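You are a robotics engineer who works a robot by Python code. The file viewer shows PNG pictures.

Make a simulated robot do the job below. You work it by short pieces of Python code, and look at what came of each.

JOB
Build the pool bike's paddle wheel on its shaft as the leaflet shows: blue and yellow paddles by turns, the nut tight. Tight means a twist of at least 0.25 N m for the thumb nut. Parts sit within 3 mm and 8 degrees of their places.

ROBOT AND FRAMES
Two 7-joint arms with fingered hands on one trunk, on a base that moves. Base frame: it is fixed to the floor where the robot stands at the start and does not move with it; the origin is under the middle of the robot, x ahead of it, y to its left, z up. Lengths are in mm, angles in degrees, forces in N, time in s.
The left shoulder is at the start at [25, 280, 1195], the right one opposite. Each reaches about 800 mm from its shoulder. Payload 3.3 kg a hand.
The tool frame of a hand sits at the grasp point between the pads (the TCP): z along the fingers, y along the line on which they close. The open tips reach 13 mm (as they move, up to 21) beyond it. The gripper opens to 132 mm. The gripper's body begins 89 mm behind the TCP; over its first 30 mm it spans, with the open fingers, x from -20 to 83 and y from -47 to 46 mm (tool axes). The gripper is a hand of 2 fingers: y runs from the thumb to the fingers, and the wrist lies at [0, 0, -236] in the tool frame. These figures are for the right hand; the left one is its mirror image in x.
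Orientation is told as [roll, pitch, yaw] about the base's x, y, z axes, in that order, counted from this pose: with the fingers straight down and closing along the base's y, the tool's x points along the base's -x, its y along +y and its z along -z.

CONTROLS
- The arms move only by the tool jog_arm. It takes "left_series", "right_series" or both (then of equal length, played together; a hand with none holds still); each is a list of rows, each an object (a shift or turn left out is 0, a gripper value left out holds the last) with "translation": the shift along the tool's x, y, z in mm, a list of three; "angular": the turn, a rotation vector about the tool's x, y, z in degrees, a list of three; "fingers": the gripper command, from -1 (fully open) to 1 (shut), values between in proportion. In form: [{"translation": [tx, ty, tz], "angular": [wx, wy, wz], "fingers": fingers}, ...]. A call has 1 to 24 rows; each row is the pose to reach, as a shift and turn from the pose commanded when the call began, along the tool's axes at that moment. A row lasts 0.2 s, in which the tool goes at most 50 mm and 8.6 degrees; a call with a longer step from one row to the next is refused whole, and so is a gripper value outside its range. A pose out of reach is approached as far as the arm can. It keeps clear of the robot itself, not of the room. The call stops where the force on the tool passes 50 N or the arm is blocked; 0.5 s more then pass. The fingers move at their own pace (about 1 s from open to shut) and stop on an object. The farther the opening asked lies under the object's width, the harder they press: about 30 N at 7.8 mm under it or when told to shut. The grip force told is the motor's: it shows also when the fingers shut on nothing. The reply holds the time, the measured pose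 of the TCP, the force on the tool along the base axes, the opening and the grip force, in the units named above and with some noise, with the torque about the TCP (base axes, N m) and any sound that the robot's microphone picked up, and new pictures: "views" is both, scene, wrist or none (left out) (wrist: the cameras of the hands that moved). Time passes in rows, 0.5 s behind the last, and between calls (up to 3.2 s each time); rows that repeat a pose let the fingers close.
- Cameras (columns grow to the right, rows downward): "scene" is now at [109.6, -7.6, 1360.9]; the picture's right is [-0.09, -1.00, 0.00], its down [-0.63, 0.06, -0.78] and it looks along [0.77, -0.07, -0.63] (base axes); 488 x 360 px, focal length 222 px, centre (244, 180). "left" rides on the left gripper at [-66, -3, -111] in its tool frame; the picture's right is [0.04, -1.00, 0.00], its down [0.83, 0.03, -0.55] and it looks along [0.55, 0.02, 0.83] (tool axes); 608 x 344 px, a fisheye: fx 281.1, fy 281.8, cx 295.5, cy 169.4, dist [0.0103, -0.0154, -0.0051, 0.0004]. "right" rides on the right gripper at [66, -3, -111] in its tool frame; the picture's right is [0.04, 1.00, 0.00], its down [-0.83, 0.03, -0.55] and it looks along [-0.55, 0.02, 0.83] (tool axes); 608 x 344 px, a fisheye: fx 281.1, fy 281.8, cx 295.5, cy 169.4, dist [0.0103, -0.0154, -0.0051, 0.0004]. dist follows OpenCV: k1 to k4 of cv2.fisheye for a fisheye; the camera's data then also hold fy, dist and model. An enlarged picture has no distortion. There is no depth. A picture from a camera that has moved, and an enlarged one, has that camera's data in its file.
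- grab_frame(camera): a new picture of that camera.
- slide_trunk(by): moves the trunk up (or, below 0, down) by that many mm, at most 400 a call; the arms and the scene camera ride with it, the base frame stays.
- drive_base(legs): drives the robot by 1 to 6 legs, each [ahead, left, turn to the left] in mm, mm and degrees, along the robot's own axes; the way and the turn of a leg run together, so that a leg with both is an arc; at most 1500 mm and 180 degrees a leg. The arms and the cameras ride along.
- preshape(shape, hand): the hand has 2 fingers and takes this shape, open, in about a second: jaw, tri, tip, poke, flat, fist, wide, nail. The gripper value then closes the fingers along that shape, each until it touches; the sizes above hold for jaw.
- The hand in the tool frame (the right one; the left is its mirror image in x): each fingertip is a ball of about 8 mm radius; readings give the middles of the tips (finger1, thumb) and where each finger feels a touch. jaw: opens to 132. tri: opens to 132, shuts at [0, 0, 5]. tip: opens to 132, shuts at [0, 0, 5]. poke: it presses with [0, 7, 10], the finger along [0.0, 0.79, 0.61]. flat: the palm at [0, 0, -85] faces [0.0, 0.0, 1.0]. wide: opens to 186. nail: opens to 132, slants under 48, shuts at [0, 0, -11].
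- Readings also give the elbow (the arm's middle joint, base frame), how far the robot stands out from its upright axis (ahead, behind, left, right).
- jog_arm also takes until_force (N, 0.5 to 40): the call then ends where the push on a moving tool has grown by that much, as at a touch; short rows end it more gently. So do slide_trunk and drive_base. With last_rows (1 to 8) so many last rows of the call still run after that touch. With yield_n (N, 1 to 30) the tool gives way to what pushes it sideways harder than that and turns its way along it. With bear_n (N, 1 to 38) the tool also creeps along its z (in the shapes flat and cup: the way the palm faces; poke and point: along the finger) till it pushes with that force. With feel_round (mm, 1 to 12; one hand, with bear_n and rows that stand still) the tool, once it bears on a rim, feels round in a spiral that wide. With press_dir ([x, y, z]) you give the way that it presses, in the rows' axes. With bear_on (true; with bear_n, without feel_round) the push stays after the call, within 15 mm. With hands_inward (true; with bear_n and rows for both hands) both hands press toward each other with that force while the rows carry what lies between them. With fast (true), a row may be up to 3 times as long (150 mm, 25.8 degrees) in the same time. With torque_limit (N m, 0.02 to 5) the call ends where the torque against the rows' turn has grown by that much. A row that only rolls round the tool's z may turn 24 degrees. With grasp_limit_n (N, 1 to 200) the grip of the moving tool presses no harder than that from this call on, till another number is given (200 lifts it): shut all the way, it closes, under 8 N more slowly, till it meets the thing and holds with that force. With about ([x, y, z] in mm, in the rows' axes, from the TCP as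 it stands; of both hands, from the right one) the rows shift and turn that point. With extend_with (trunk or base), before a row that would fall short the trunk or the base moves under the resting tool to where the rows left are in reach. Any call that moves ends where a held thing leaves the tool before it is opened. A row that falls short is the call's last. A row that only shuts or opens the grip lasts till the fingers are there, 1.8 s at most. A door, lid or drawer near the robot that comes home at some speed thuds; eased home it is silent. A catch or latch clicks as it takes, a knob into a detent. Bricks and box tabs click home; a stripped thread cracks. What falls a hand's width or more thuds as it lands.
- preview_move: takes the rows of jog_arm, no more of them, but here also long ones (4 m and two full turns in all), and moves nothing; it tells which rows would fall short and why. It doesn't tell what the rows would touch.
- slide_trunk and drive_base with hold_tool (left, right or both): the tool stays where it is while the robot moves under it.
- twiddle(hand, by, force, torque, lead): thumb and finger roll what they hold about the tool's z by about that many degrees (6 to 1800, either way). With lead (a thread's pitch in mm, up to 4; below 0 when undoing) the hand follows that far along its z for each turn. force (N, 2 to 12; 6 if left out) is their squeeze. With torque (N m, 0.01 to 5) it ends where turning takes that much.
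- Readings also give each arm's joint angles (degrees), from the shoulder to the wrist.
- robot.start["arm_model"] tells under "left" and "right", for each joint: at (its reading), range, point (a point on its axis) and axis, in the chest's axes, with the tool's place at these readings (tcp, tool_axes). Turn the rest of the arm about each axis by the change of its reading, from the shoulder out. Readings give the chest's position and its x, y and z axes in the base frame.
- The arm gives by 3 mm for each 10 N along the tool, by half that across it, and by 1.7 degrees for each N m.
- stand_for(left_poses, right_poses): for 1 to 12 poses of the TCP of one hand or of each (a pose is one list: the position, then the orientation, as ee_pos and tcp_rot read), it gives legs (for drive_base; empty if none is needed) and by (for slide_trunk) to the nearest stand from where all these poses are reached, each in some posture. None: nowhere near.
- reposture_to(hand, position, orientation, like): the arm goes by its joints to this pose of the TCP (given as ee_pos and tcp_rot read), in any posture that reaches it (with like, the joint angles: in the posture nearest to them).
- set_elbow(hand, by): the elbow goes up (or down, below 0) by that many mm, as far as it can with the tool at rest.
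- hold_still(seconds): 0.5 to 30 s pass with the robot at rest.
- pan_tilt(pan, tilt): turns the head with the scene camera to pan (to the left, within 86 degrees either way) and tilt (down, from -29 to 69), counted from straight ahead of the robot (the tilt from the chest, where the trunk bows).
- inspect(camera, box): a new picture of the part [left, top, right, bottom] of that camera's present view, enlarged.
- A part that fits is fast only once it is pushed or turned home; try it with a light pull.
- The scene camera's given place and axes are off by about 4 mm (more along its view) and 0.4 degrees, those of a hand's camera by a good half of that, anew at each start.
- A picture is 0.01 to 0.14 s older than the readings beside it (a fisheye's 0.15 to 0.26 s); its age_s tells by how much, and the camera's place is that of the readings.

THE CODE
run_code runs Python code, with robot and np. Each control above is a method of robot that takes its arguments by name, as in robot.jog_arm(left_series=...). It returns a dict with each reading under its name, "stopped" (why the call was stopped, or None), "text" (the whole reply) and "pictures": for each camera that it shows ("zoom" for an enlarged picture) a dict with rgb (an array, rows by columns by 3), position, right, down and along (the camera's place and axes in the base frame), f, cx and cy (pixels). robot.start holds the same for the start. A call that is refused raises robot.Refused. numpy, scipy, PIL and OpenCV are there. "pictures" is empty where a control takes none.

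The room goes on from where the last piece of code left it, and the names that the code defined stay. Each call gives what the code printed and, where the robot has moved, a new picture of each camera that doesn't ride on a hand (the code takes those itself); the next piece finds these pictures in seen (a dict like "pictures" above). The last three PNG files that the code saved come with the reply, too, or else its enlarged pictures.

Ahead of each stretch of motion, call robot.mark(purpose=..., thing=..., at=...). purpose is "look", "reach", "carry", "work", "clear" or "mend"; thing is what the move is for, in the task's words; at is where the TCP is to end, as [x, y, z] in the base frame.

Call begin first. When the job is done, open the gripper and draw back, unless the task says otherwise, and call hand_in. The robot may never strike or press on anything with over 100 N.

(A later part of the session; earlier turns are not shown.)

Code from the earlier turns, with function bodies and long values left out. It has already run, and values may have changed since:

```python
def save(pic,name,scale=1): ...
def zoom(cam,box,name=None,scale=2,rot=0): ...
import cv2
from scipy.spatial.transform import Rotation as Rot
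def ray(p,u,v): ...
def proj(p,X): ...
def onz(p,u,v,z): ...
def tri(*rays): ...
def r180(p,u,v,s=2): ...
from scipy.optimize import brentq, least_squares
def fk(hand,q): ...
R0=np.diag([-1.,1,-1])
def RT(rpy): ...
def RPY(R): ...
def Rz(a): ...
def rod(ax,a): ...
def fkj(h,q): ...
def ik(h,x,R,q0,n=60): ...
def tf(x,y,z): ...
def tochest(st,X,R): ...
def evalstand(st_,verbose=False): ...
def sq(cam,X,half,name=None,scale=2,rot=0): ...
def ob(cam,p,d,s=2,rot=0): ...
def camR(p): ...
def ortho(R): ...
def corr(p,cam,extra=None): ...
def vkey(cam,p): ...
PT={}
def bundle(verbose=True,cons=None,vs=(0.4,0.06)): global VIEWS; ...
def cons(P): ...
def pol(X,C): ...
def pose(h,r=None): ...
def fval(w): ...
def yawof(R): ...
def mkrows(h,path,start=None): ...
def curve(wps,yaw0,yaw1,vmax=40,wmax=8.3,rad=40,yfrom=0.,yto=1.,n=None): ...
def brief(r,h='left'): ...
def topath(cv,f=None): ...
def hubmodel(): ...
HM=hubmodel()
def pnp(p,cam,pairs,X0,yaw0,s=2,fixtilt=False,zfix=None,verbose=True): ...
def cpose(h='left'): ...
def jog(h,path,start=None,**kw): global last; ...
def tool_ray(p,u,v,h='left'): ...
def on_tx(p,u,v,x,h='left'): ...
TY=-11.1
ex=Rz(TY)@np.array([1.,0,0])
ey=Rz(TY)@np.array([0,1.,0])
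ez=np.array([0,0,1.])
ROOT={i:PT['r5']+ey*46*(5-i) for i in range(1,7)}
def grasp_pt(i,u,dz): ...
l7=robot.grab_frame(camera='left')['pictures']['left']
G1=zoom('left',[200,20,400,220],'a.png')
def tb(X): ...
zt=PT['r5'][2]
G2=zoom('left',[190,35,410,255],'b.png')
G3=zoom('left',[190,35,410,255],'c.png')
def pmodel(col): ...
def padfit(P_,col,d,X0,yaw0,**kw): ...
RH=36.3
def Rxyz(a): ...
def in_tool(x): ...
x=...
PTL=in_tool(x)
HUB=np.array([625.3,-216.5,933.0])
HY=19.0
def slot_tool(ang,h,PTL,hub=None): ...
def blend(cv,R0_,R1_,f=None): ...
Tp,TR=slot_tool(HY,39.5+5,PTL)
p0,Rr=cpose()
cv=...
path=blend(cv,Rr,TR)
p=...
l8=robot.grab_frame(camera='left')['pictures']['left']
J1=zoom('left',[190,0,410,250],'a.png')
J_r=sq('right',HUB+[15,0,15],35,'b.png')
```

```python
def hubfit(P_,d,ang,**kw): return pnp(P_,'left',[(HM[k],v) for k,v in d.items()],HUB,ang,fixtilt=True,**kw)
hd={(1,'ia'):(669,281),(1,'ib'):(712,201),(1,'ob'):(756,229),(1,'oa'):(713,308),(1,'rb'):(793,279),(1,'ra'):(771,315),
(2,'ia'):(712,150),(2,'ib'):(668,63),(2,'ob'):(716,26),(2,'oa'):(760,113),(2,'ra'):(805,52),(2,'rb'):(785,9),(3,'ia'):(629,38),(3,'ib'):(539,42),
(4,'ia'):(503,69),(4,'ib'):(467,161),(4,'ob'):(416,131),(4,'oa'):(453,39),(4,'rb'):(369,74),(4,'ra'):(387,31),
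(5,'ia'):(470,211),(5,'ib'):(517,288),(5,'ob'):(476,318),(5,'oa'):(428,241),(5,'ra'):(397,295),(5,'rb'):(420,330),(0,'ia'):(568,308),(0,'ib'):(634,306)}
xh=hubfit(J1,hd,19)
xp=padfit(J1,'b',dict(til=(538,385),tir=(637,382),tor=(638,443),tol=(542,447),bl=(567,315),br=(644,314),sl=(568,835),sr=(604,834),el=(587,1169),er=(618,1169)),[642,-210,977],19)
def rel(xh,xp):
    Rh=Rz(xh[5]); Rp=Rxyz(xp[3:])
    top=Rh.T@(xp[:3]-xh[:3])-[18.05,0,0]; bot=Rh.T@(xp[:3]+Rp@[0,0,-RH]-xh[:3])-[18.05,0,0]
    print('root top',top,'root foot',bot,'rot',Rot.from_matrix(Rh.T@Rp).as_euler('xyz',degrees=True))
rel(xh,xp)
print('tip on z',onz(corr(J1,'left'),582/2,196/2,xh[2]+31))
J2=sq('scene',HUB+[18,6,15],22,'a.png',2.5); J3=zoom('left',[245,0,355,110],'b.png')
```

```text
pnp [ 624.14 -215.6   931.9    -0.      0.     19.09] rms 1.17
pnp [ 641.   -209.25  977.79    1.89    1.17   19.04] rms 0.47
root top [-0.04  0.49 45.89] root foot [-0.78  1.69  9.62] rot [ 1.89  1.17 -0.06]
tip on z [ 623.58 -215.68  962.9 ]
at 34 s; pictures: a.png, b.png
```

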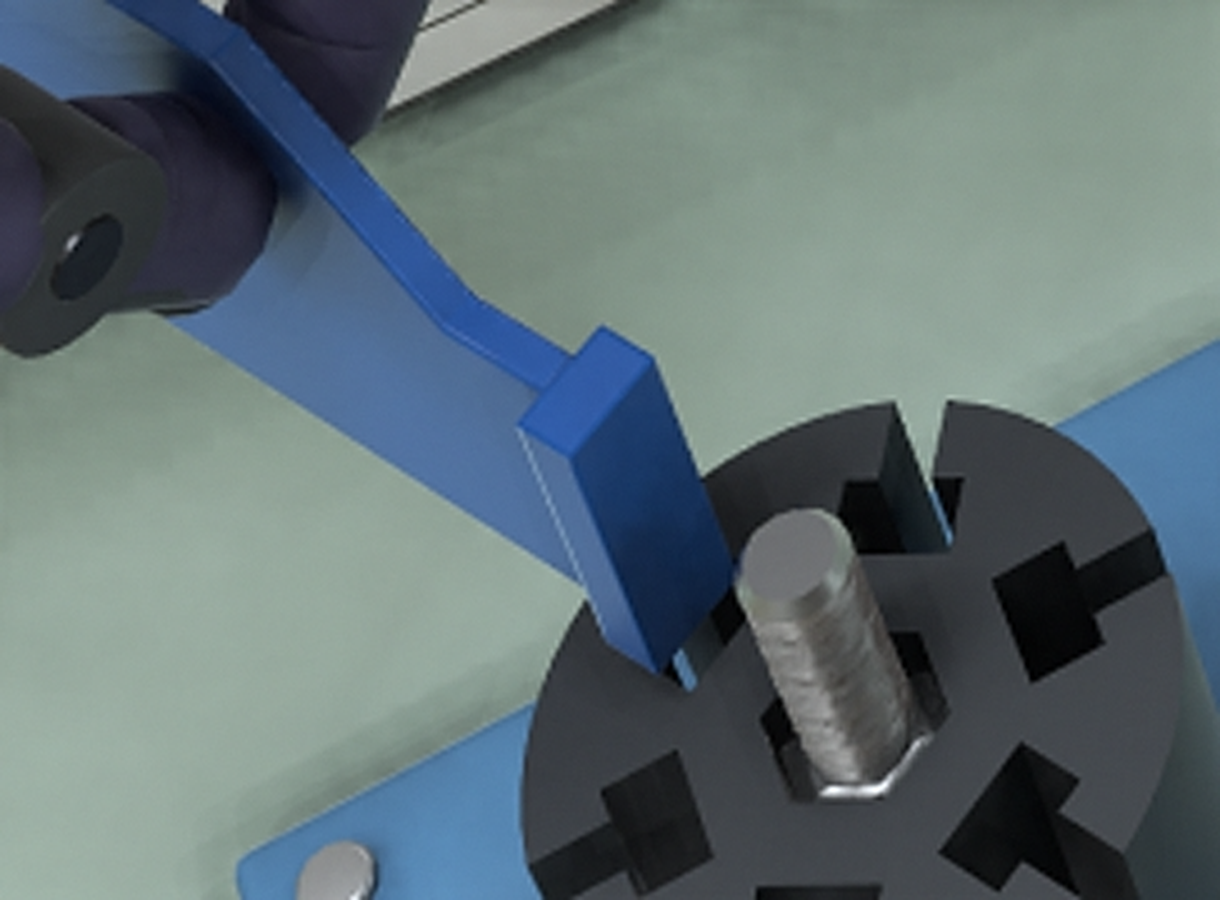

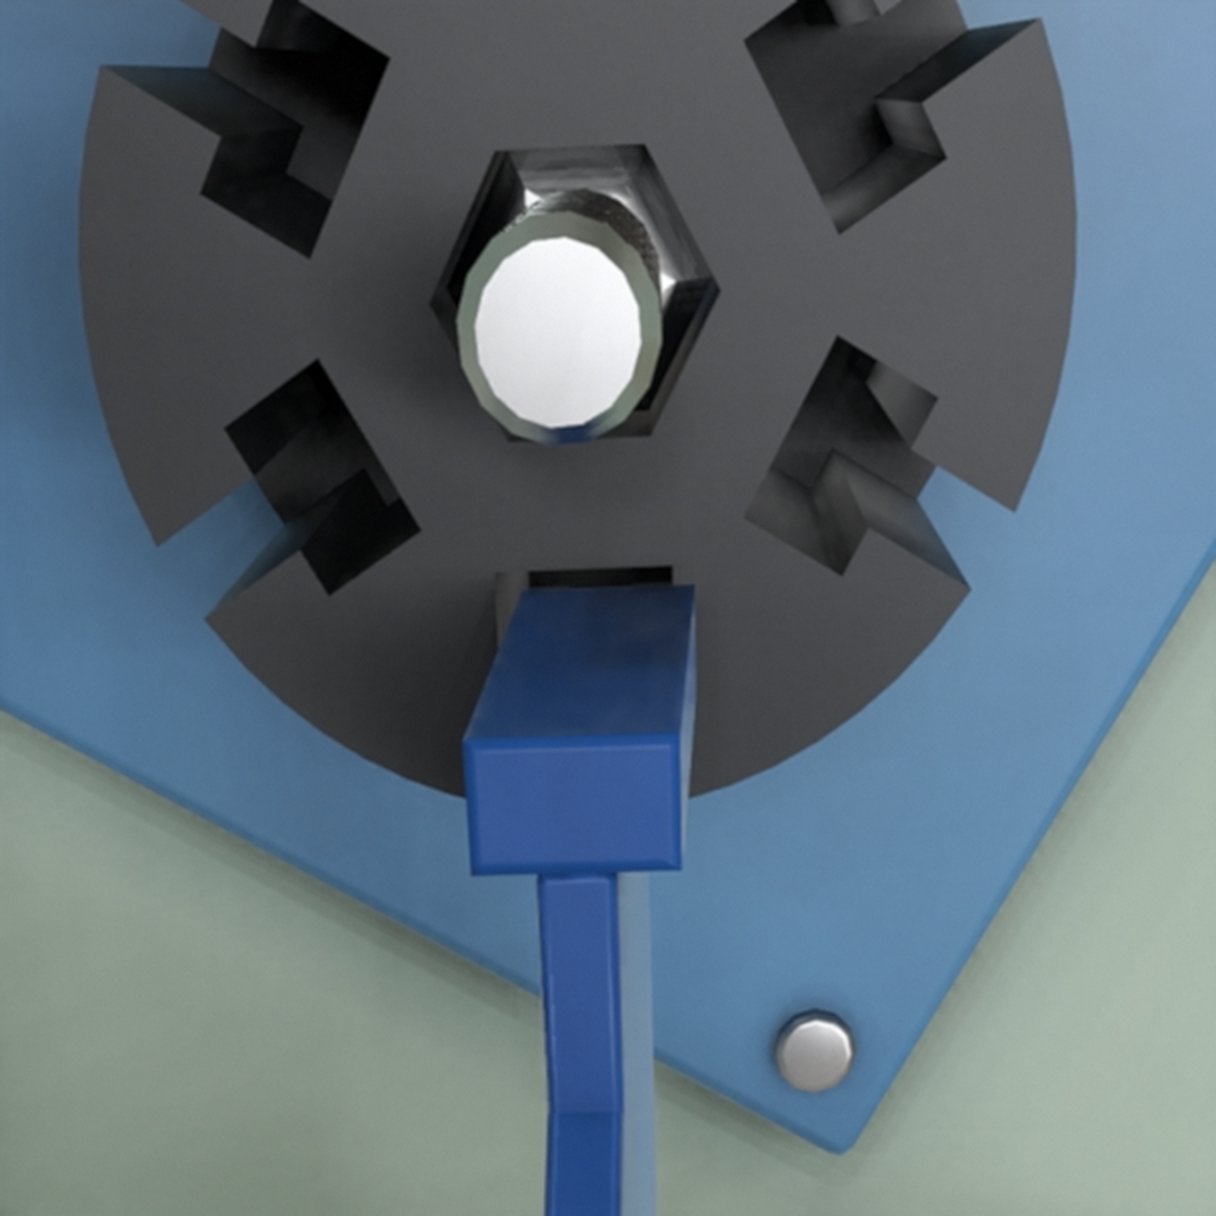

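```python
def joint(views,ang,col,X0=None):
    """views: list of (pic,cam,scale,hubdict,paddledict); every view gets its own shift"""
    M=pmodel(col); cams=sorted({v[1] for v in views},key=lambda c:c!='left'); pcs=[corr(v[0],v[1]) for v in views]
    def f(x):
        e=[]; Rh=Rz(x[0]); Rp=Rxyz(x[4:7])
        for v,pc in zip(views,pcs):
            j=cams.index(v[1]); H=x[7+3*j:10+3*j]
            for k,uv in v[3].items(): e.append(proj(pc,H+Rh@HM[k])-np.array(uv)/v[2])
            for k,uv in v[4].items(): e.append(proj(pc,H+Rh@(x[1:4]+Rp@np.array(M[k])))-np.array(uv)/v[2])
        pr=np.concatenate([(x[7+3*j:10+3*j]-HUB)/4 for j in range(len(cams))])
        return np.r_[np.concatenate(e),pr]
    s=least_squares(f,np.r_[ang,18,0,45,0,0,0,np.tile(HUB,len(cams))],loss='soft_l1'); x=s.x
    sd=np.sqrt(np.diag(np.linalg.inv(s.jac.T@s.jac)))*0.5
    xh=np.r_[x[7:10],0,0,x[0]]; Rp=Rz(x[0])@Rxyz(x[4:7])
    xp=np.r_[x[7:10]+Rz(x[0])@x[1:4],Rot.from_matrix(Rp).as_euler('xyz',degrees=True)]
    print('hub',xh,'rms',np.sqrt(np.mean(s.fun**2)).round(2),'max',np.abs(s.fun).max().round(1),'sd',sd[:7]); rel(xh,xp)
    return xh,xp
del hd[(0,'ia')]
V1=(J1,'left',2,hd,dict(til=(538,385),tir=(637,382),tor=(638,443),tol=(542,447),bl=(567,315),br=(644,314),sl=(568,835),sr=(604,834),el=(587,1169),er=(618,1169)))
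V3=(J3,'left',2,{(0,'ia'):(497,574),(0,'ib'):(673,566),(1,'ia'):(744,516),(1,'ib'):(838,335),(1,'ob'):(938,398),(1,'oa'):(842,576),(1,'rb'):(1017,512),(1,'ra'):(971,589),(2,'ia'):(838,235),(2,'ib'):(745,41),(2,'oa'):(946,157),(4,'ia'):(390,58),(4,'ib'):(311,259),(4,'ob'):(200,192),(5,'ia'):(319,359),(5,'ib'):(421,530),(5,'ob'):(330,595),(5,'oa'):(225,429),(5,'ra'):(157,546),(5,'rb'):(205,620)},
 dict(til=(463,739),tir=(681,733),tor=(682,869),tol=(471,875),bl=(524,590),br=(695,586)))
VS=(J2,'scene',2.5,{(1,'ia'):(678,750),(1,'oa'):(601,789),(1,'ib'):(712,857),(3,'ib'):(1021,743),(3,'ia'):(940,852),(3,'ob'):(1079,779),(3,'oa'):(1000,889),(4,'ia'):(1031,682),(4,'ib'):(992,579),(4,'ob'):(1064,542),(4,'oa'):(1103,644),(5,'ia'):(951,553),(5,'oa'):(963,477),(5,'ob'):(845,480),(5,'ra'):(948,401),(5,'rb'):(896,401),(0,'ib'):(690,691)},
 dict(tir=(571,458),til=(654,358),tol=(603,326),tor=(518,427),br=(657,676)))
VR=(J_r,'right',2,{(1,'ia'):(517,582),(1,'ib'):(514,517),(1,'ob'):(561,499),(1,'ra'):(611,528),(1,'rb'):(611,497),(2,'ia'):(496,496),(2,'ib'):(431,488),(2,'ob'):(451,440),(2,'oa'):(516,448),(3,'ia'):(394,503),(3,'ib'):(336,562),(3,'ob'):(310,534),(3,'oa'):(370,475),(4,'ia'):(322,598),(4,'ib'):(326,664),(4,'ob'):(281,681),(4,'oa'):(276,617),(5,'ia'):(344,683),(5,'ib'):(407,690),(5,'ob'):(391,735),(5,'oa'):(328,726),(0,'ia'):(443,674)},
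 dict(til=(617,731),tir=(681,675),tor=(703,699),tol=(638,755),bl=(478,673),el=(1047,1130),er=(1080,1101),sl=(888,917),sr=(917,900)))
joint([V1],19,'b'); joint([V1,V3],19,'b'); xh,xp=joint([V1,V3,VS,VR],19,'b')
```

```text
hub [ 624.16 -215.66  931.99    0.      0.     19.  ] rms 0.56 max 1.6 sd [0.07 0.07 0.06 0.26 0.17 0.11 0.13]
root top [-0.03  0.58 45.79] root foot [-0.77  1.77  9.52] rot [1.88 1.18 0.03]
hub [ 624.16 -215.66  932.05    0.      0.     18.98] rms 0.54 max 1.6 sd [0.03 0.04 0.03 0.16 0.08 0.06 0.08]
root top [-0.03  0.58 45.66] root foot [-0.71  1.74  9.38] rot [1.82 1.08 0.02]
hub [ 624.14 -215.68  932.32    0.      0.     18.99] rms 1.1 max 6.6 sd [0.03 0.04 0.03 0.15 0.08 0.06 0.08]
root top [ 0.13  0.65 44.87] root foot [-0.58  1.75  8.6 ] rot [ 1.73  1.13 -0.28]
at 34 s; pictures: none, as the robot has not moved
```

```python
xh,xp=joint([V1,V3],19,'b')
def aligned(xh,xp,h,off=(0,0)):
    PTL=in_tool(xp); Tp,TR=slot_tool(xh[5],h,PTL,xh[:3]+Rz(xh[5])@np.array([off[0],off[1],0])); return Tp,TR
def slerp(Ra,Rb,s): return Ra@Rot.from_rotvec(s*Rot.from_matrix(Ra.T@Rb).as_rotvec()).as_matrix()
Tp,TR=aligned(xh,xp,41.0); p0,Rr=cpose()
path=[(p0+(Tp-p0)*s,slerp(Rr,TR,s),None) for s in (0.5,1,1)]
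r=jog('left',path,until_force=3)
J3=zoom('left',[245,0,355,110],'b.png'); J1=zoom('left',[190,0,410,250],'a.png')
```

```text
hub [ 624.16 -215.66  932.05    0.      0.     18.98] rms 0.54 max 1.6 sd [0.03 0.04 0.03 0.16 0.08 0.06 0.08]
root top [-0.03  0.58 45.66] root foot [-0.71  1.74  9.38] rot [1.82 1.08 0.02]
t 34.8 stopped: None | pos [678.7, -196.1, 989.3] rot [3.5, 1.4, -160.9] F [0.0, -0.1, -0.5] T [0.0, 0.01, 0.04] w 0.4 gf 24.6 tips [[0.0, 5.9, 4.8], [0.1, -6.3, 4.1]] q [100.3, 21.1, -113.4, 98.5, -67.5, 2.7, 132.8] chest [247.9, -105.7, 1327.1]
   >> left_touch: [[-0.1, 2.3, 4.3], [0.0, -2.1, 4.4]]
   >> left joints allow a turn about the tool's z of: [310.0, -40.0]
   cpose [ 677.5  -197.23  990.67] [   3.58    1.51 -160.96]  target [ 677.16 -196.64  989.14] [   3.83    1.19 -161.  ]
at 35 s; pictures: scene, b.png, a.png
```

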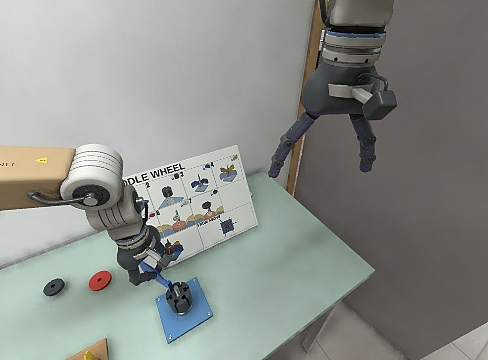

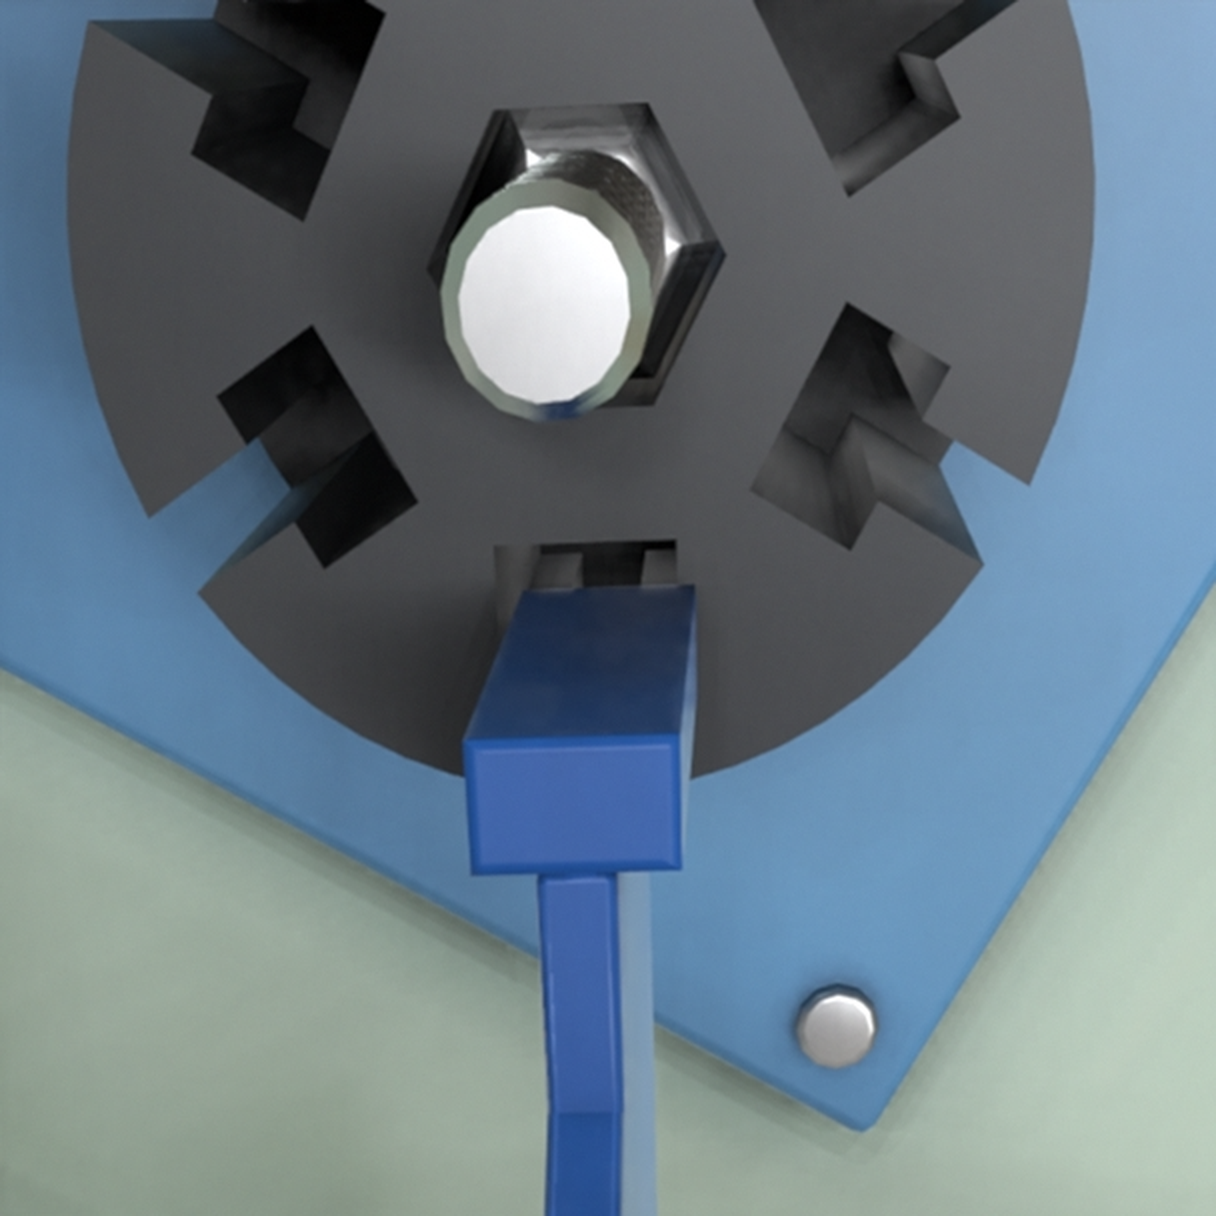

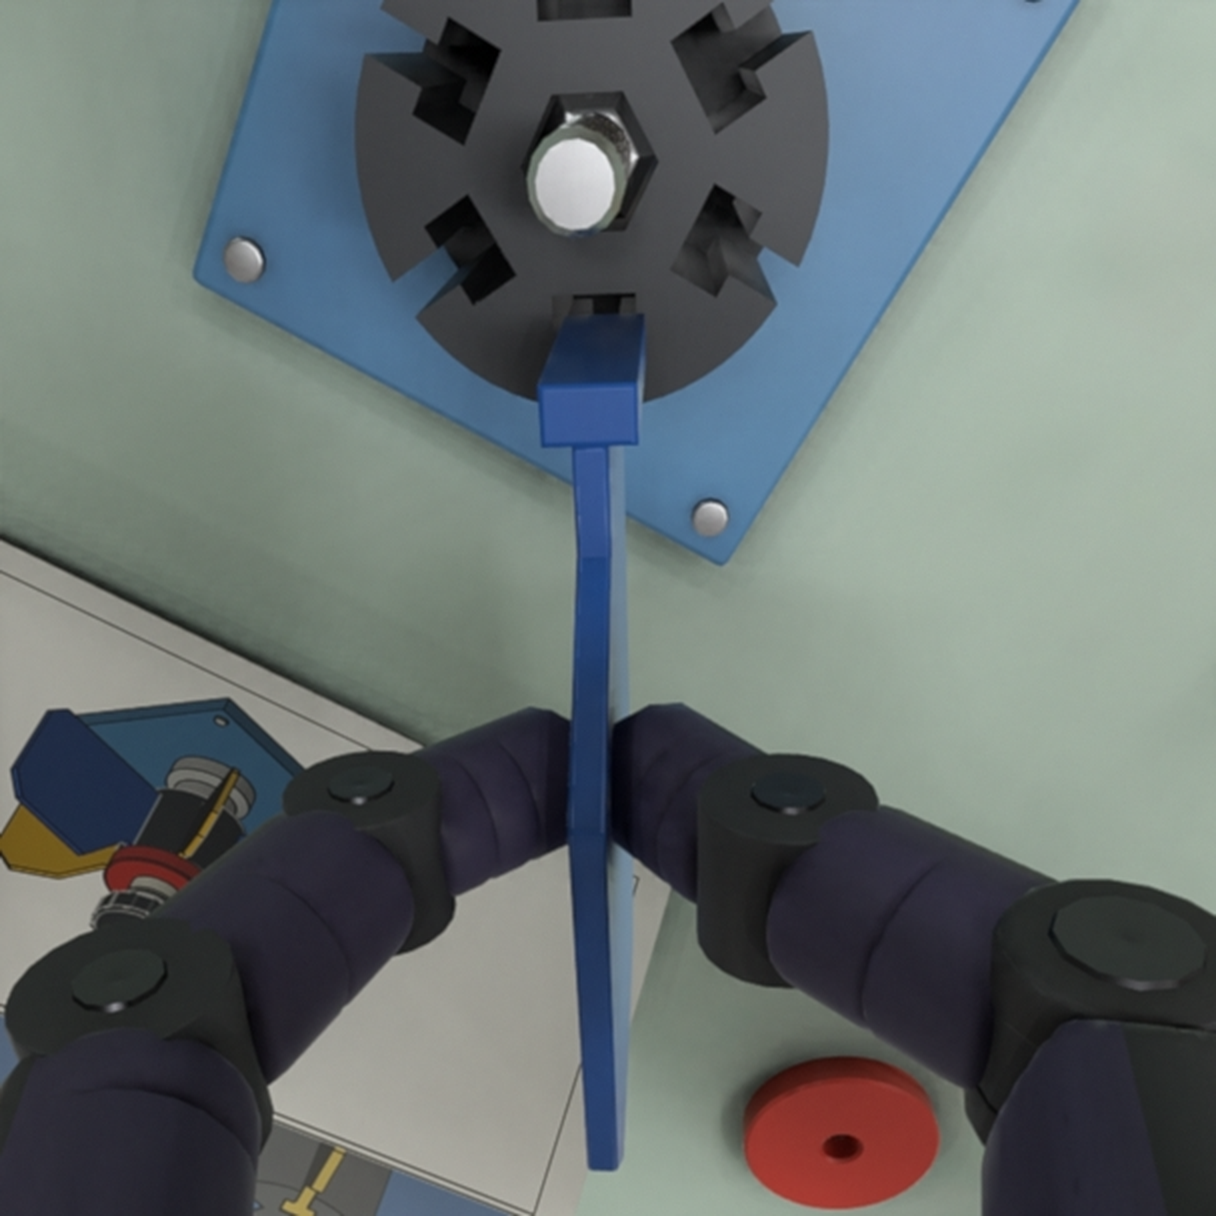

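```python
V1=(J1,'left',2,{(3,'ia'):(631,16),(3,'ib'):(538,21),(2,'ib'):(671,41),(4,'ia'):(501,49),(4,'rb'):(364,55),(2,'ra'):(812,32)},V1[4])
V3=(J3,'left',2,{(0,'ia'):(494,546),(0,'ib'):(677,540),(1,'ia'):(750,489),(1,'ib'):(848,302),(1,'ob'):(951,366),(1,'oa'):(851,550),(1,'rb'):(1031,485),(1,'ra'):(984,564),(2,'ia'):(848,196),(2,'oa'):(960,117),(4,'ia'):(385,13),(4,'ib'):(304,221),(4,'ob'):(191,153),(5,'ia'):(313,325),(5,'ib'):(418,502),(5,'ob'):(325,569),(5,'oa'):(217,396),(5,'ra'):(149,518),(5,'rb'):(198,593)},V3[4])
xh,xp=joint([V1,V3],19,'b')
print(J3['position'],J3['age_s'],cpose()[0])
```

```text
hub [ 624.17 -217.91  932.28    0.      0.     19.02] rms 0.44 max 1.4 sd [0.04 0.04 0.03 0.17 0.08 0.06 0.09]
root top [ 0.95  1.5  42.08] root foot [1.15 1.65 5.78] rot [ 0.25 -0.32 -0.  ]
[ 609.2 -210.5 1099.5] 0.189 [ 677.5  -197.23  990.67]
at 35 s; pictures: none, as the robot has not moved
```

```python
J4=zoom('left',[245,0,355,110])
print(J4['position'],J4['age_s'],np.abs(J4['rgb'].astype(float)-J3['rgb']).mean())
a=cv2.cvtColor(J3['rgb'],cv2.COLOR_RGB2GRAY).astype(np.float32)[:260]; b=cv2.cvtColor(J4['rgb'],cv2.COLOR_RGB2GRAY).astype(np.float32)[:260]
print(cv2.phaseCorrelate(a,b))
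```

```text
[ 609.2 -210.5 1099.5] 0.189 15.249458968144044
((0.4878207028443171, 0.013252683543242938), 0.9757919546621817)
at 35 s; pictures: 121_zoom.png
```

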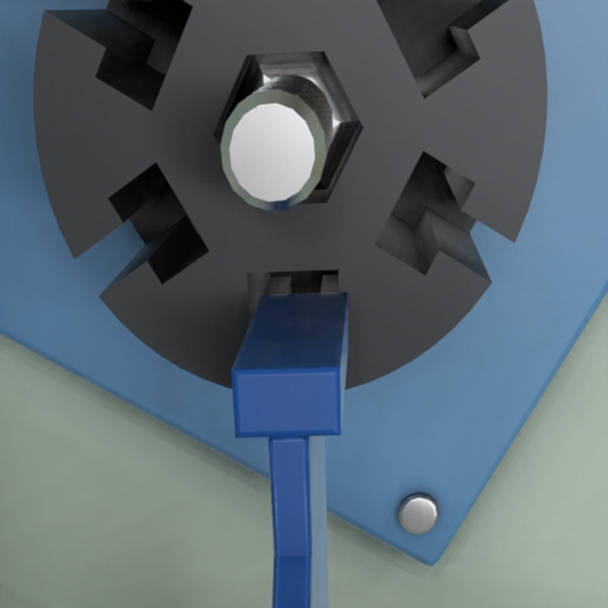

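```python
r=robot.hold_still(seconds=0.5); last=r; brief(r)
J4=zoom('left',[245,0,355,110],'a.png')
print(J4['position'],J4['age_s'],cpose()[0],RPY(cpose()[1]))
b=cv2.cvtColor(J4['rgb'],cv2.COLOR_RGB2GRAY).astype(np.float32)[:260]
print(cv2.phaseCorrelate(a,b))
```

```text
t 35.3 stopped: None | pos [679.1, -195.9, 989.1] rot [3.5, 1.4, -160.8] F [-0.3, -0.5, -0.9] T [0.0, 0.04, 0.02] w 0.4 gf 24.9 tips [[0.0, 5.9, 4.8], [0.1, -6.3, 4.1]] q [100.3, 21.1, -113.4, 98.5, -67.5, 2.7, 132.7] chest [248.0, -105.6, 1327.1]
   >> left_mean force: [0.15, -0.27, -0.24]
   >> left_touch: [[-0.7, 2.4, 4.4], [0.2, -1.9, 3.5]]
[ 609.7 -210.4 1099.3] 0.197 [ 678.   -197.08  990.47] [   3.59    1.51 -160.92]
((0.33070576467878254, 0.5588099887762326), 0.14012082623517072)
at 35 s; pictures: scene, a.png
```

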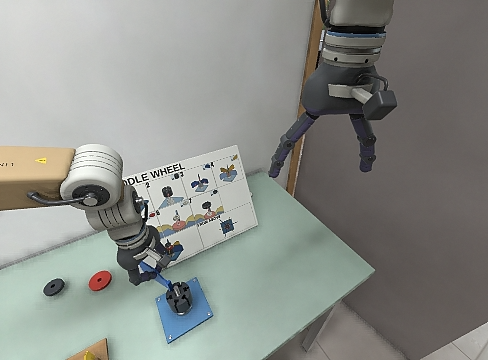

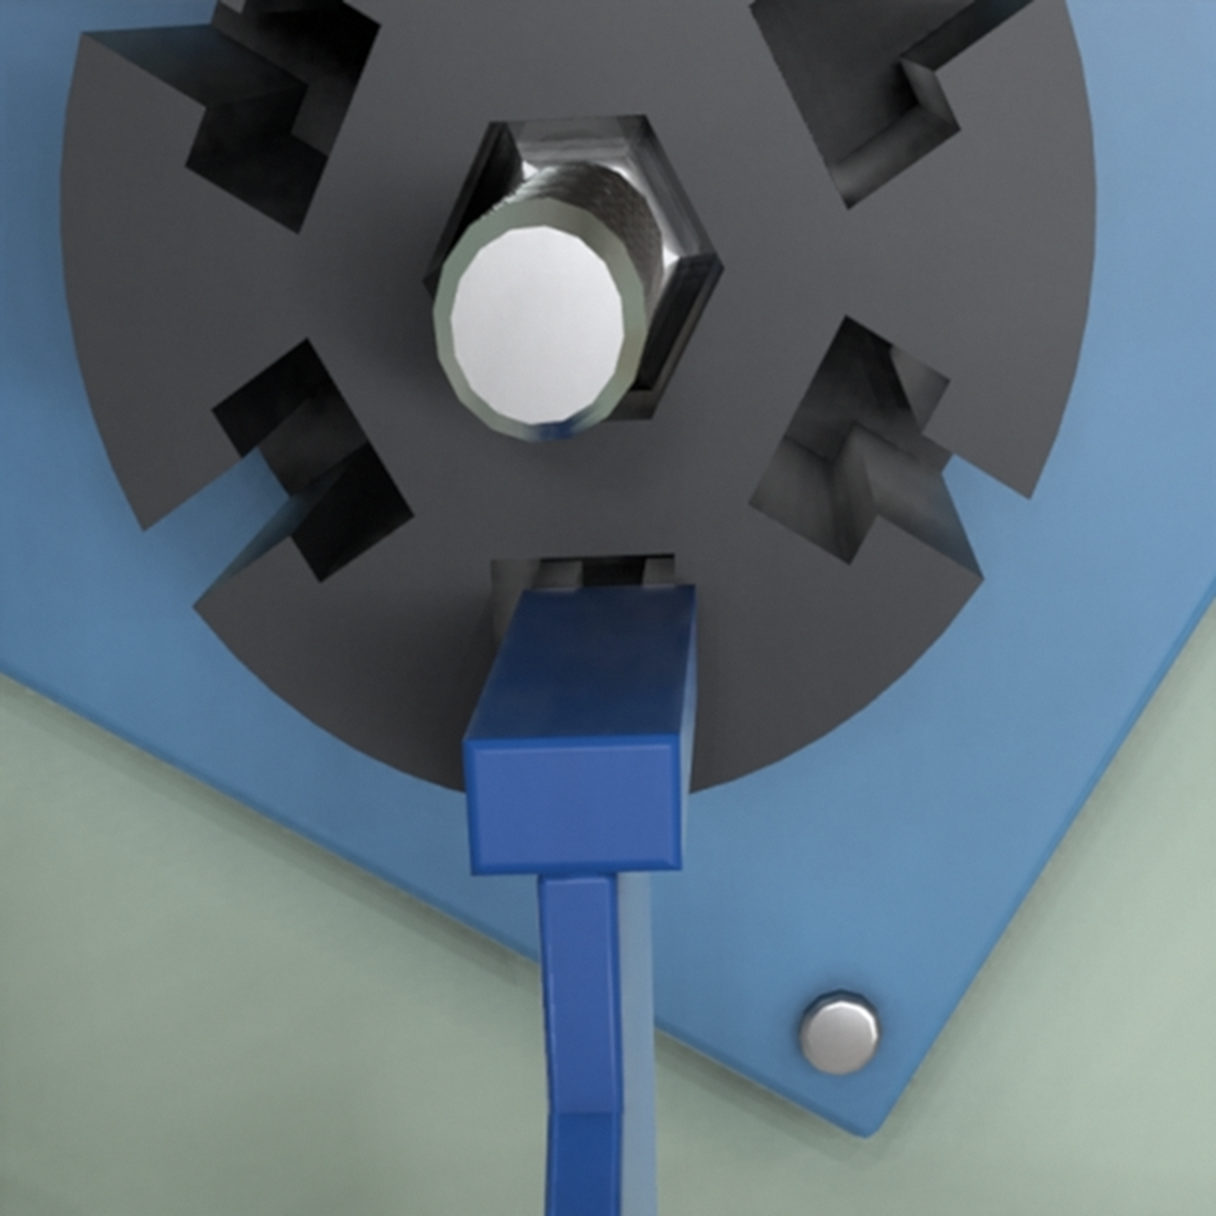

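```python
V3=(J4,'left',2,{(0,'ia'):(490,560),(0,'ib'):(675,554),(1,'ia'):(748,503),(1,'ib'):(847,315),(1,'ob'):(951,380),(1,'oa'):(850,565),(1,'rb'):(1031,499),(1,'ra'):(984,579),(2,'ia'):(848,210),(2,'oa'):(961,130),(4,'ia'):(382,25),(4,'ib'):(300,234),(4,'ob'):(185,165),(5,'ia'):(308,338),(5,'ib'):(414,516),(5,'ob'):(320,583),(5,'oa'):(211,409),(5,'ra'):(143,531),(5,'rb'):(192,607)},V3[4])
PTL=in_tool(xp)  # unchanged in the hand
def held(PTL):
    p0,Rr=cpose(); return np.r_[p0+Rr@PTL[0],Rot.from_matrix(Rr@PTL[1]).as_euler('xyz',degrees=True)]
J1=zoom('left',[190,0,410,250])
V1=(J1,'left',2,{},V1[4])
xh,xp=joint([V1,V3],19,'b'); PTL=in_tool(xp)
def foot(xh,xp): return Rz(xh[5]).T@(xp[:3]+Rxyz(xp[3:])@[0,0,-RH]-xh[:3])-[18.05,0,0]
ft=foot(xh,xp); d=Rz(xh[5])@np.array([-ft[0],-ft[1],-0.8])
p0,Rr=cpose()
r=jog('left',[(p0+d,Rr,None)]*3)
J3=zoom('left',[245,0,355,110],'a.png')
```

```text
hub [ 625.17 -217.72  933.8     0.      0.     18.99] rms 0.45 max 1.1 sd [0.04 0.04 0.03 0.17 0.08 0.06 0.09]
root top [ 0.46  1.6  40.36] root foot [0.66 1.75 4.06] rot [ 0.24 -0.33  0.07]
t 36.0 stopped: None | pos [677.7, -198.8, 987.9] rot [3.5, 1.4, -160.8] F [0.5, -0.5, -1.0] T [0.03, -0.01, 0.02] w 0.4 gf 25.2 tips [[0.0, 5.9, 4.8], [0.1, -6.3, 4.1]] q [100.1, 20.7, -113.4, 97.9, -67.4, 2.8, 132.6] chest [247.9, -105.7, 1327.1]
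   >> left_mean force: [-0.14, -0.2, -0.41]
   >> left_touch: [[0.0, 2.9, 4.9], [0.3, -1.6, 3.7]]
   >> left joints allow a turn about the tool's z of: [310.0, -40.0]
   cpose [ 678.47 -199.6   988.6 ] [   3.56    1.45 -160.95]  target [ 677.94 -198.96  989.67] [   3.59    1.51 -160.92]
at 36 s; pictures: scene, a.png
```

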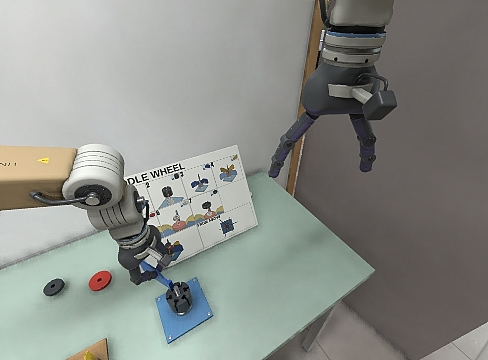

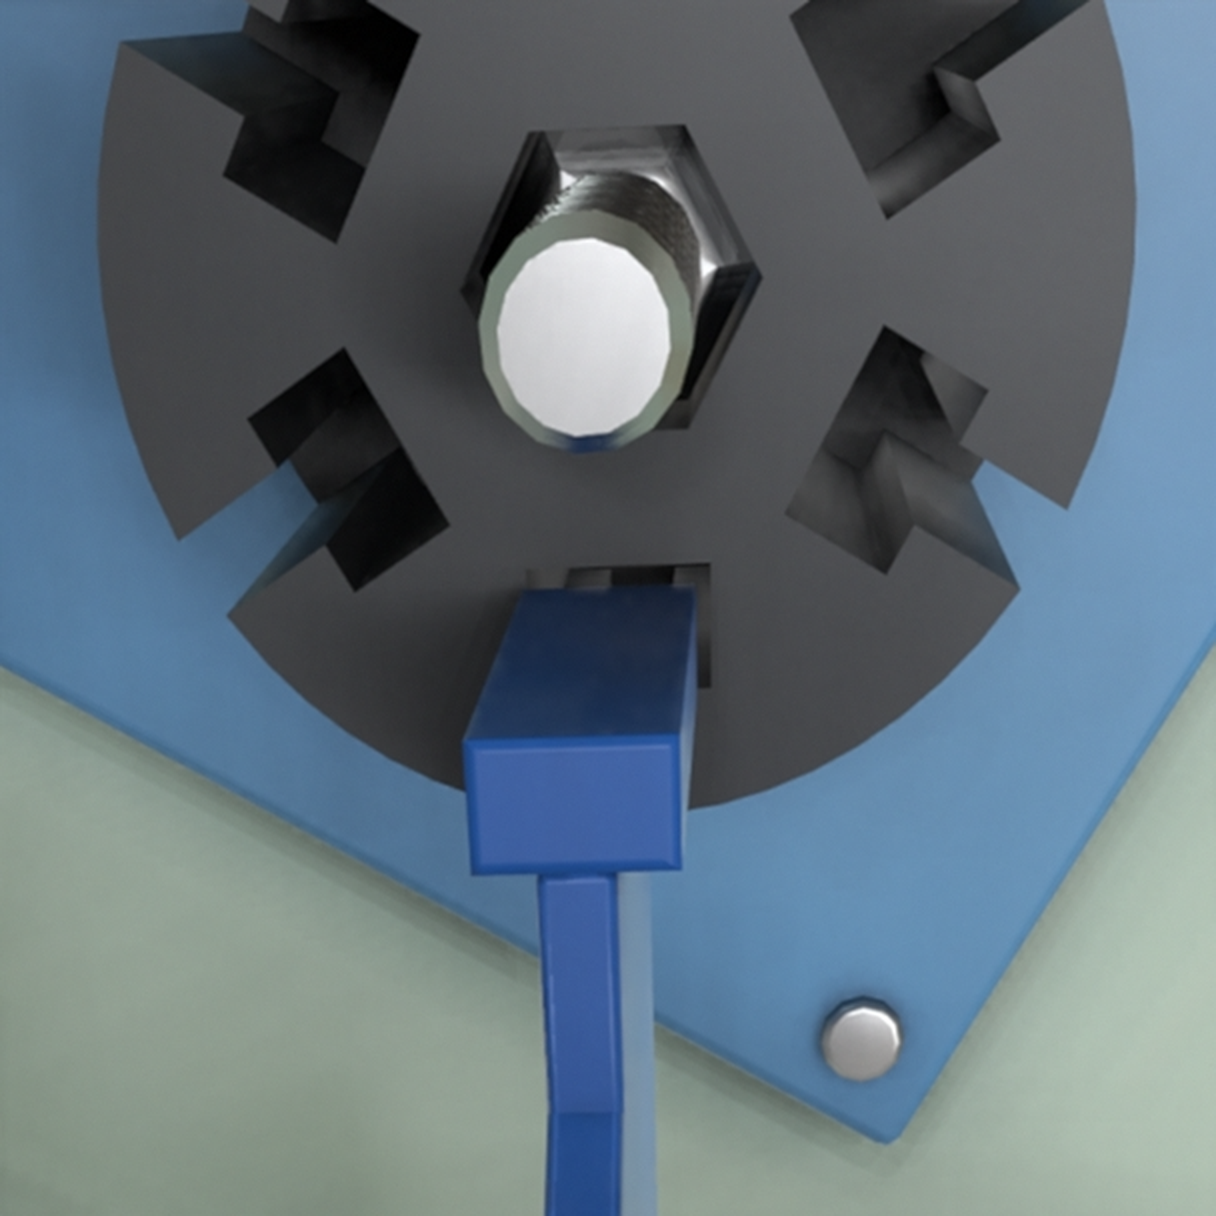

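```python
PB=V3[4]
V3=(J3,'left',2,{(0,'ia'):(526,570),(0,'ib'):(711,563),(0,'ob'):(711,687),(1,'ia'):(785,513),(1,'ib'):(885,325),(1,'ob'):(989,390),(1,'oa'):(887,575),(1,'rb'):(1069,509),(1,'ra'):(1021,589),(2,'ia'):(887,220),(2,'oa'):(1001,140),(4,'ia'):(421,35),(4,'ib'):(337,244),(4,'ob'):(222,175),(5,'ia'):(345,347),(5,'ib'):(451,525),(5,'ob'):(356,592),(5,'oa'):(247,418),(5,'ra'):(179,541),(5,'rb'):(227,616)},PB)
J1=zoom('left',[190,0,410,250]); V1=(J1,'left',2,{},V1[4])
xh,xp=joint([V1,V3],19,'b'); ft=foot(xh,xp); d=Rz(xh[5])@np.array([-ft[0],-ft[1],0])
p0,Rr=cpose()
path=[(p0+d+[0,0,-dz],Rr,None) for dz in (1,3,5,8,14,22,30,36,40,43)]
r=jog('left',path,until_force=3)
J3=zoom('left',[225,0,375,150],'a.png'); J2=sq('scene',HUB+[18,6,-5],22,'b.png',2.5)
```

```text
hub [ 625.36 -217.99  932.37    0.      0.     18.96] rms 0.44 max 1.0 sd [0.04 0.04 0.03 0.17 0.08 0.06 0.09]
root top [-0.02 -0.58 39.95] root foot [ 0.15 -0.4   3.65] rot [ 0.27 -0.26  0.07]
t 39.2 stopped: stopped in row 10 (left hand): the force on the tool changed by as much as was asked; the commanded pose now lies on the row's line, as far along as the tool got | pos [679.2, -198.3, 948.2] rot [3.5, 1.4, -160.8] F [0.3, -0.4, 1.0] T [-0.01, 0.03, 0.02] w 1.0 gf 25.1 tips [[0.0, 5.9, 4.8], [0.0, -6.9, 3.0]] q [95.6, 19.5, -116.6, 94.8, -63.1, -0.6, 130.7] chest [247.9, -105.4, 1324.2]
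   >> left_touch: [[0.2, 1.5, 4.2], [-0.3, -2.4, 4.5]]
   >> left joints allow a turn about the tool's z of: [310.0, -50.0]
   >> stopped in row 10 (left hand): the force on the tool changed by as much as was asked; the commanded pose now lies on the row's line, as far along as the tool got
   cpose [ 678.17 -199.49  947.31] [   3.48    1.47 -160.98]  target [ 678.2  -199.26  945.6 ] [   3.56    1.45 -160.95]
at 39 s; pictures: scene, a.png, b.png
```

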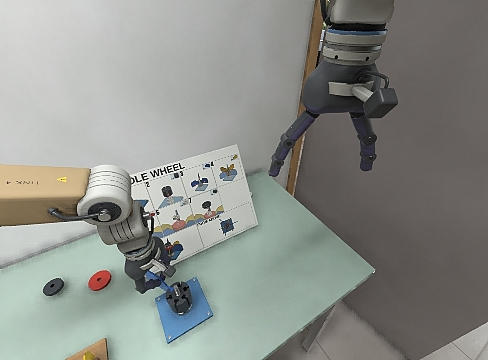

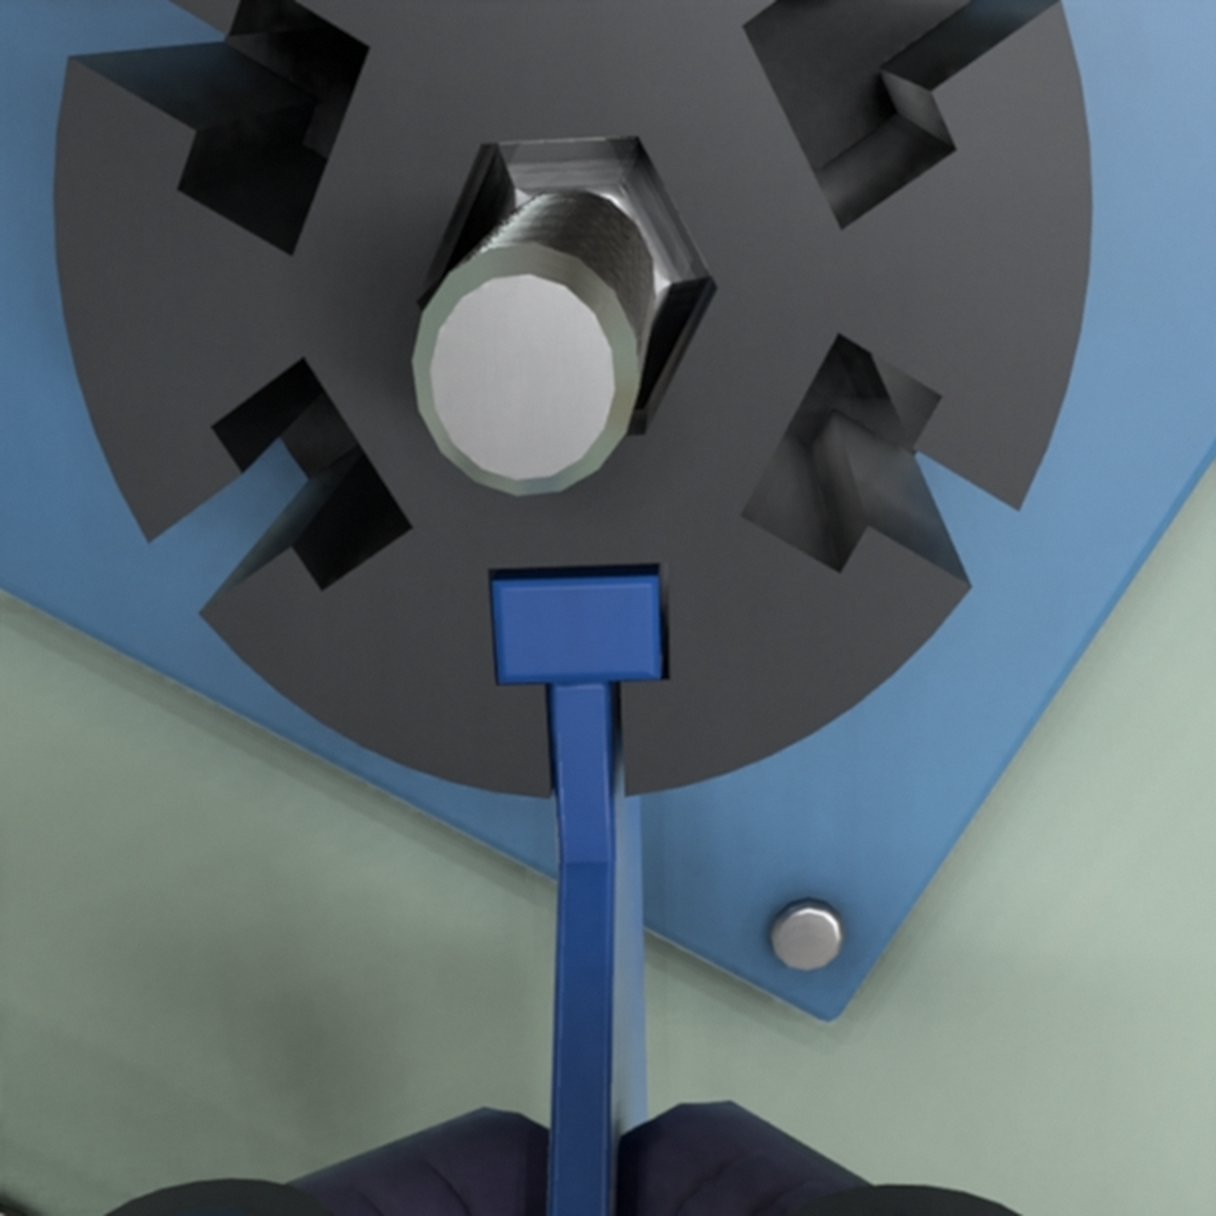

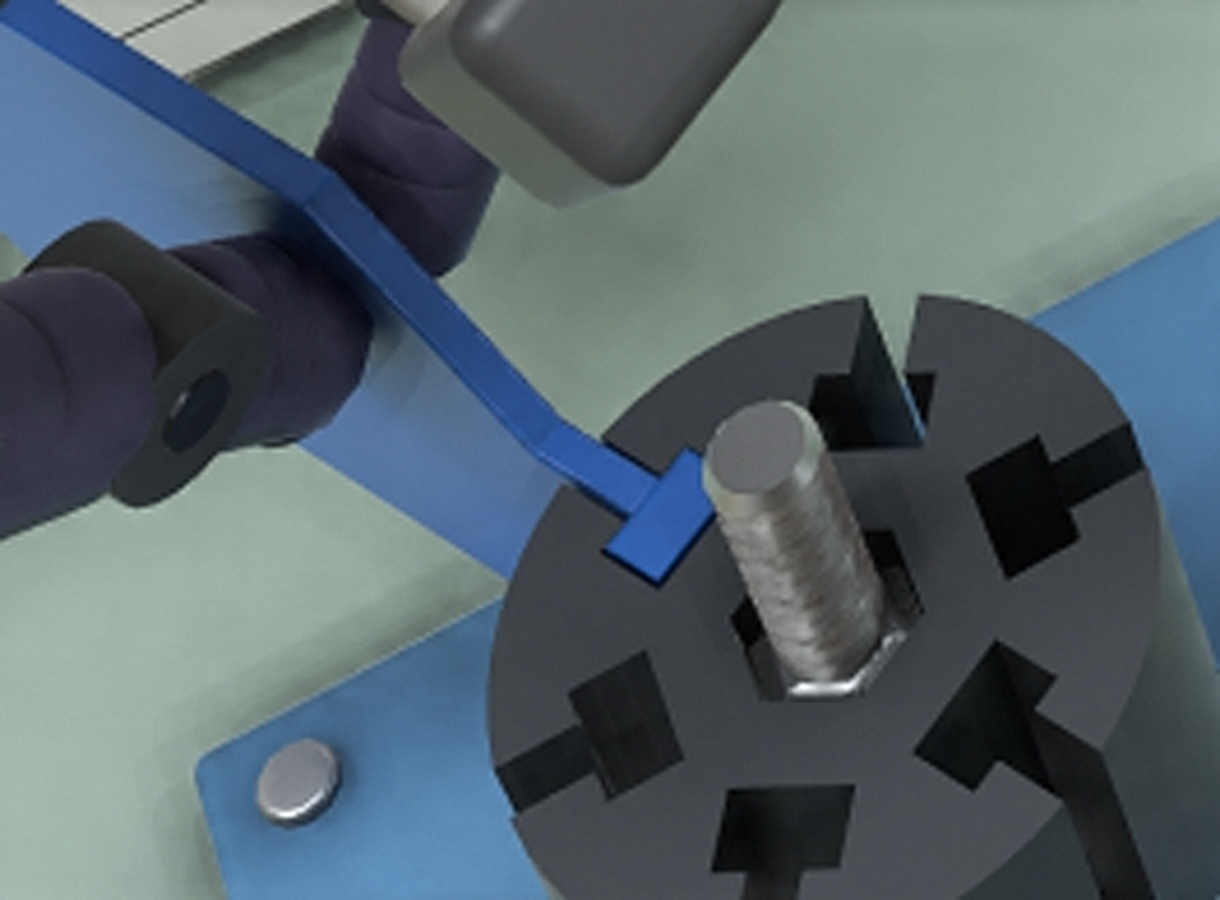

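```python
for P_,L in [(G2,[(122,700),(213,683),(1031,690),(926,680),(1216,800)]),(G3,[(226,695),(317,676),(931,690),(826,682),(1216,800)])]:
    print([on_tx(P_,u/2,v/2,-9)[1:].round(1) for u,v in L])
print([on_tx(l7,u/2,v/2,-10)[1:].round(1) for u,v in [(297,412),(340,405),(921,398),(868,380)]])
print(PTL[0],Rot.from_matrix(R0@Rz(180).T@np.eye(3)).as_rotvec(), RPY(PTL[1].T))
```

```text
[array([ 40.6, -10.4]), array([33.3, -8.1]), array([-35.2, -14.1]), array([-27.1, -11.9]), array([-43.9, -30.1])]
[array([ 31.7, -10.2]), array([24.4, -7.5]), array([-27.2, -13.5]), array([-18.9, -11.7]), array([-43.9, -30.1])]
[array([ 52.6, -42.6]), array([ 44.6, -40.7]), array([-54.4, -44.6]), array([-46.2, -38.8])]
[-38.58  -0.29  15.31] [ 3.14 -0.    0.  ] [   3.83    1.19 -179.98]
at 39 s; pictures: none, as the robot has not moved
```

```python
PTLb=PTL
ROOT={i:PT['r5']+ey*(46*(5-i)-0.6) for i in range(1,7)}
def run(h,path,**kw):
    """play a path of any length; later parts are taken from the commanded pose"""
    global last
    st=cpose(h)
    if len(path)<=24: return jog(h,path,st,**kw)
    k=(len(path)+1)//2
    r=robot.jog_arm(**{h+'_series':mkrows(h,path[:k],st)},**kw); last=r
    if r['stopped']: brief(r,h); return r
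    return jog(h,path[k:],(np.array(path[k-1][0]),path[k-1][1]),**kw)
def to_rack(i,y0,dz,u=38,top=1012,w=17):
    G=ROOT[i]+ex*u+ez*dz+ey*(-0.7)
    p0,Rr=cpose()
    robot.mark(purpose='reach',thing=('blue' if i in(1,2,5) else 'yellow')+' paddle',at=[float(v) for v in G])
    cv=curve([p0,[p0[0],p0[1],top+12],[G[0],G[1],995],G],y0,180+TY,rad=[32,50],vmax=38,yfrom=0.2,yto=0.8)
    path=[(p0,Rr,fval(w))]+blend(cv,Rr,RT([0,0,180+TY]),fval(w)); path.append(path[-1])
    return path
path=to_rack(2,199,20)
for p,R,f in path: print(p,RPY(R).round(1))
print(robot.preview_move(left_series=mkrows('left',path,cpose()))['text'])
r=run('left',path)
G2=zoom('left',[190,35,410,255],'b.png')
```

```text
[ 678.17 -199.49  947.31] [   3.5    1.5 -161. ]
[ 678.17 -199.49  962.28] [   3.5    1.5 -161. ]
[ 678.17 -199.49  981.78] [   3.5    1.5 -161. ]
[ 678.13 -197.66 1005.07] [   3.5    1.5 -161. ]
[ 677.66 -178.25 1021.26] [   3.5    1.5 -162.1]
[ 676.95 -148.63 1020.06] [   3.3    1.4 -164.9]
[ 676.19 -116.76 1017.59] [   3.     1.3 -167.7]
[ 675.39  -83.2  1014.99] [   2.7    1.1 -170.5]
[ 674.56  -48.51 1012.3 ] [   2.4    1.  -173.3]
[ 673.71  -13.26 1009.57] [   2.     0.9 -176.1]
[ 672.87   22.   1006.84] [   1.7    0.7 -178.8]
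[ 672.04   56.69 1004.15] [  1.4   0.6 178.4]
[ 671.23   90.25 1001.55] [  1.1   0.4 175.6]
[670.47 122.11 999.08] [  0.7   0.3 172.8]
[669.79 150.73 992.07] [  0.4   0.2 170. ]
[669.35 169.12 973.21] [  0.1   0.  168.9]
[669.22 174.53 950.55] [  0.    0.  168.9]
[669.21 174.79 931.05] [  0.    0.  168.9]
[669.21 174.79 916.08] [  0.    0.  168.9]
[669.21 174.79 916.08] [  0.    0.  168.9]
left hand would fall short: row 15, 16 (row 15: joint 5 at its end (1 is at the shoulder); short by 32.0 mm and 3.0 degrees; another posture of the arm reaches the last pose; with extend_with the robot looks for a place from which the rows are in reach)
left fingertips at the last pose, as now bent (base frame): [[668.0, 170.0, 909.0], [671.0, 183.0, 911.0]]
t 44.4 stopped: None | pos [670.5, 122.7, 998.3] rot [0.8, 0.6, 172.8] F [0.8, -1.2, 0.6] T [0.0, -0.01, -0.03] w 17.9 gf 0.1 tips [[-0.2, 15.3, 5.4], [0.0, -16.4, 5.2]] q [114.3, 89.1, -120.8, 138.0, -84.3, -5.3, 78.2] chest [248.2, -101.5, 1328.0]
   >> left hand out of reach, approached as far as the arm can: row 15 (row 15: joint 3, 5 at its end (1 is at the shoulder); short by 31.0 mm and 3.0 degrees)
   >> left joints allow a turn about the tool's z of: [250.0, -90.0]
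   cpose [669.18 122.25 998.41] [  0.87   0.57 172.71]  target [669.21 174.79 916.08] [  0.    0.  168.9]
at 44 s; pictures: scene, b.png
```

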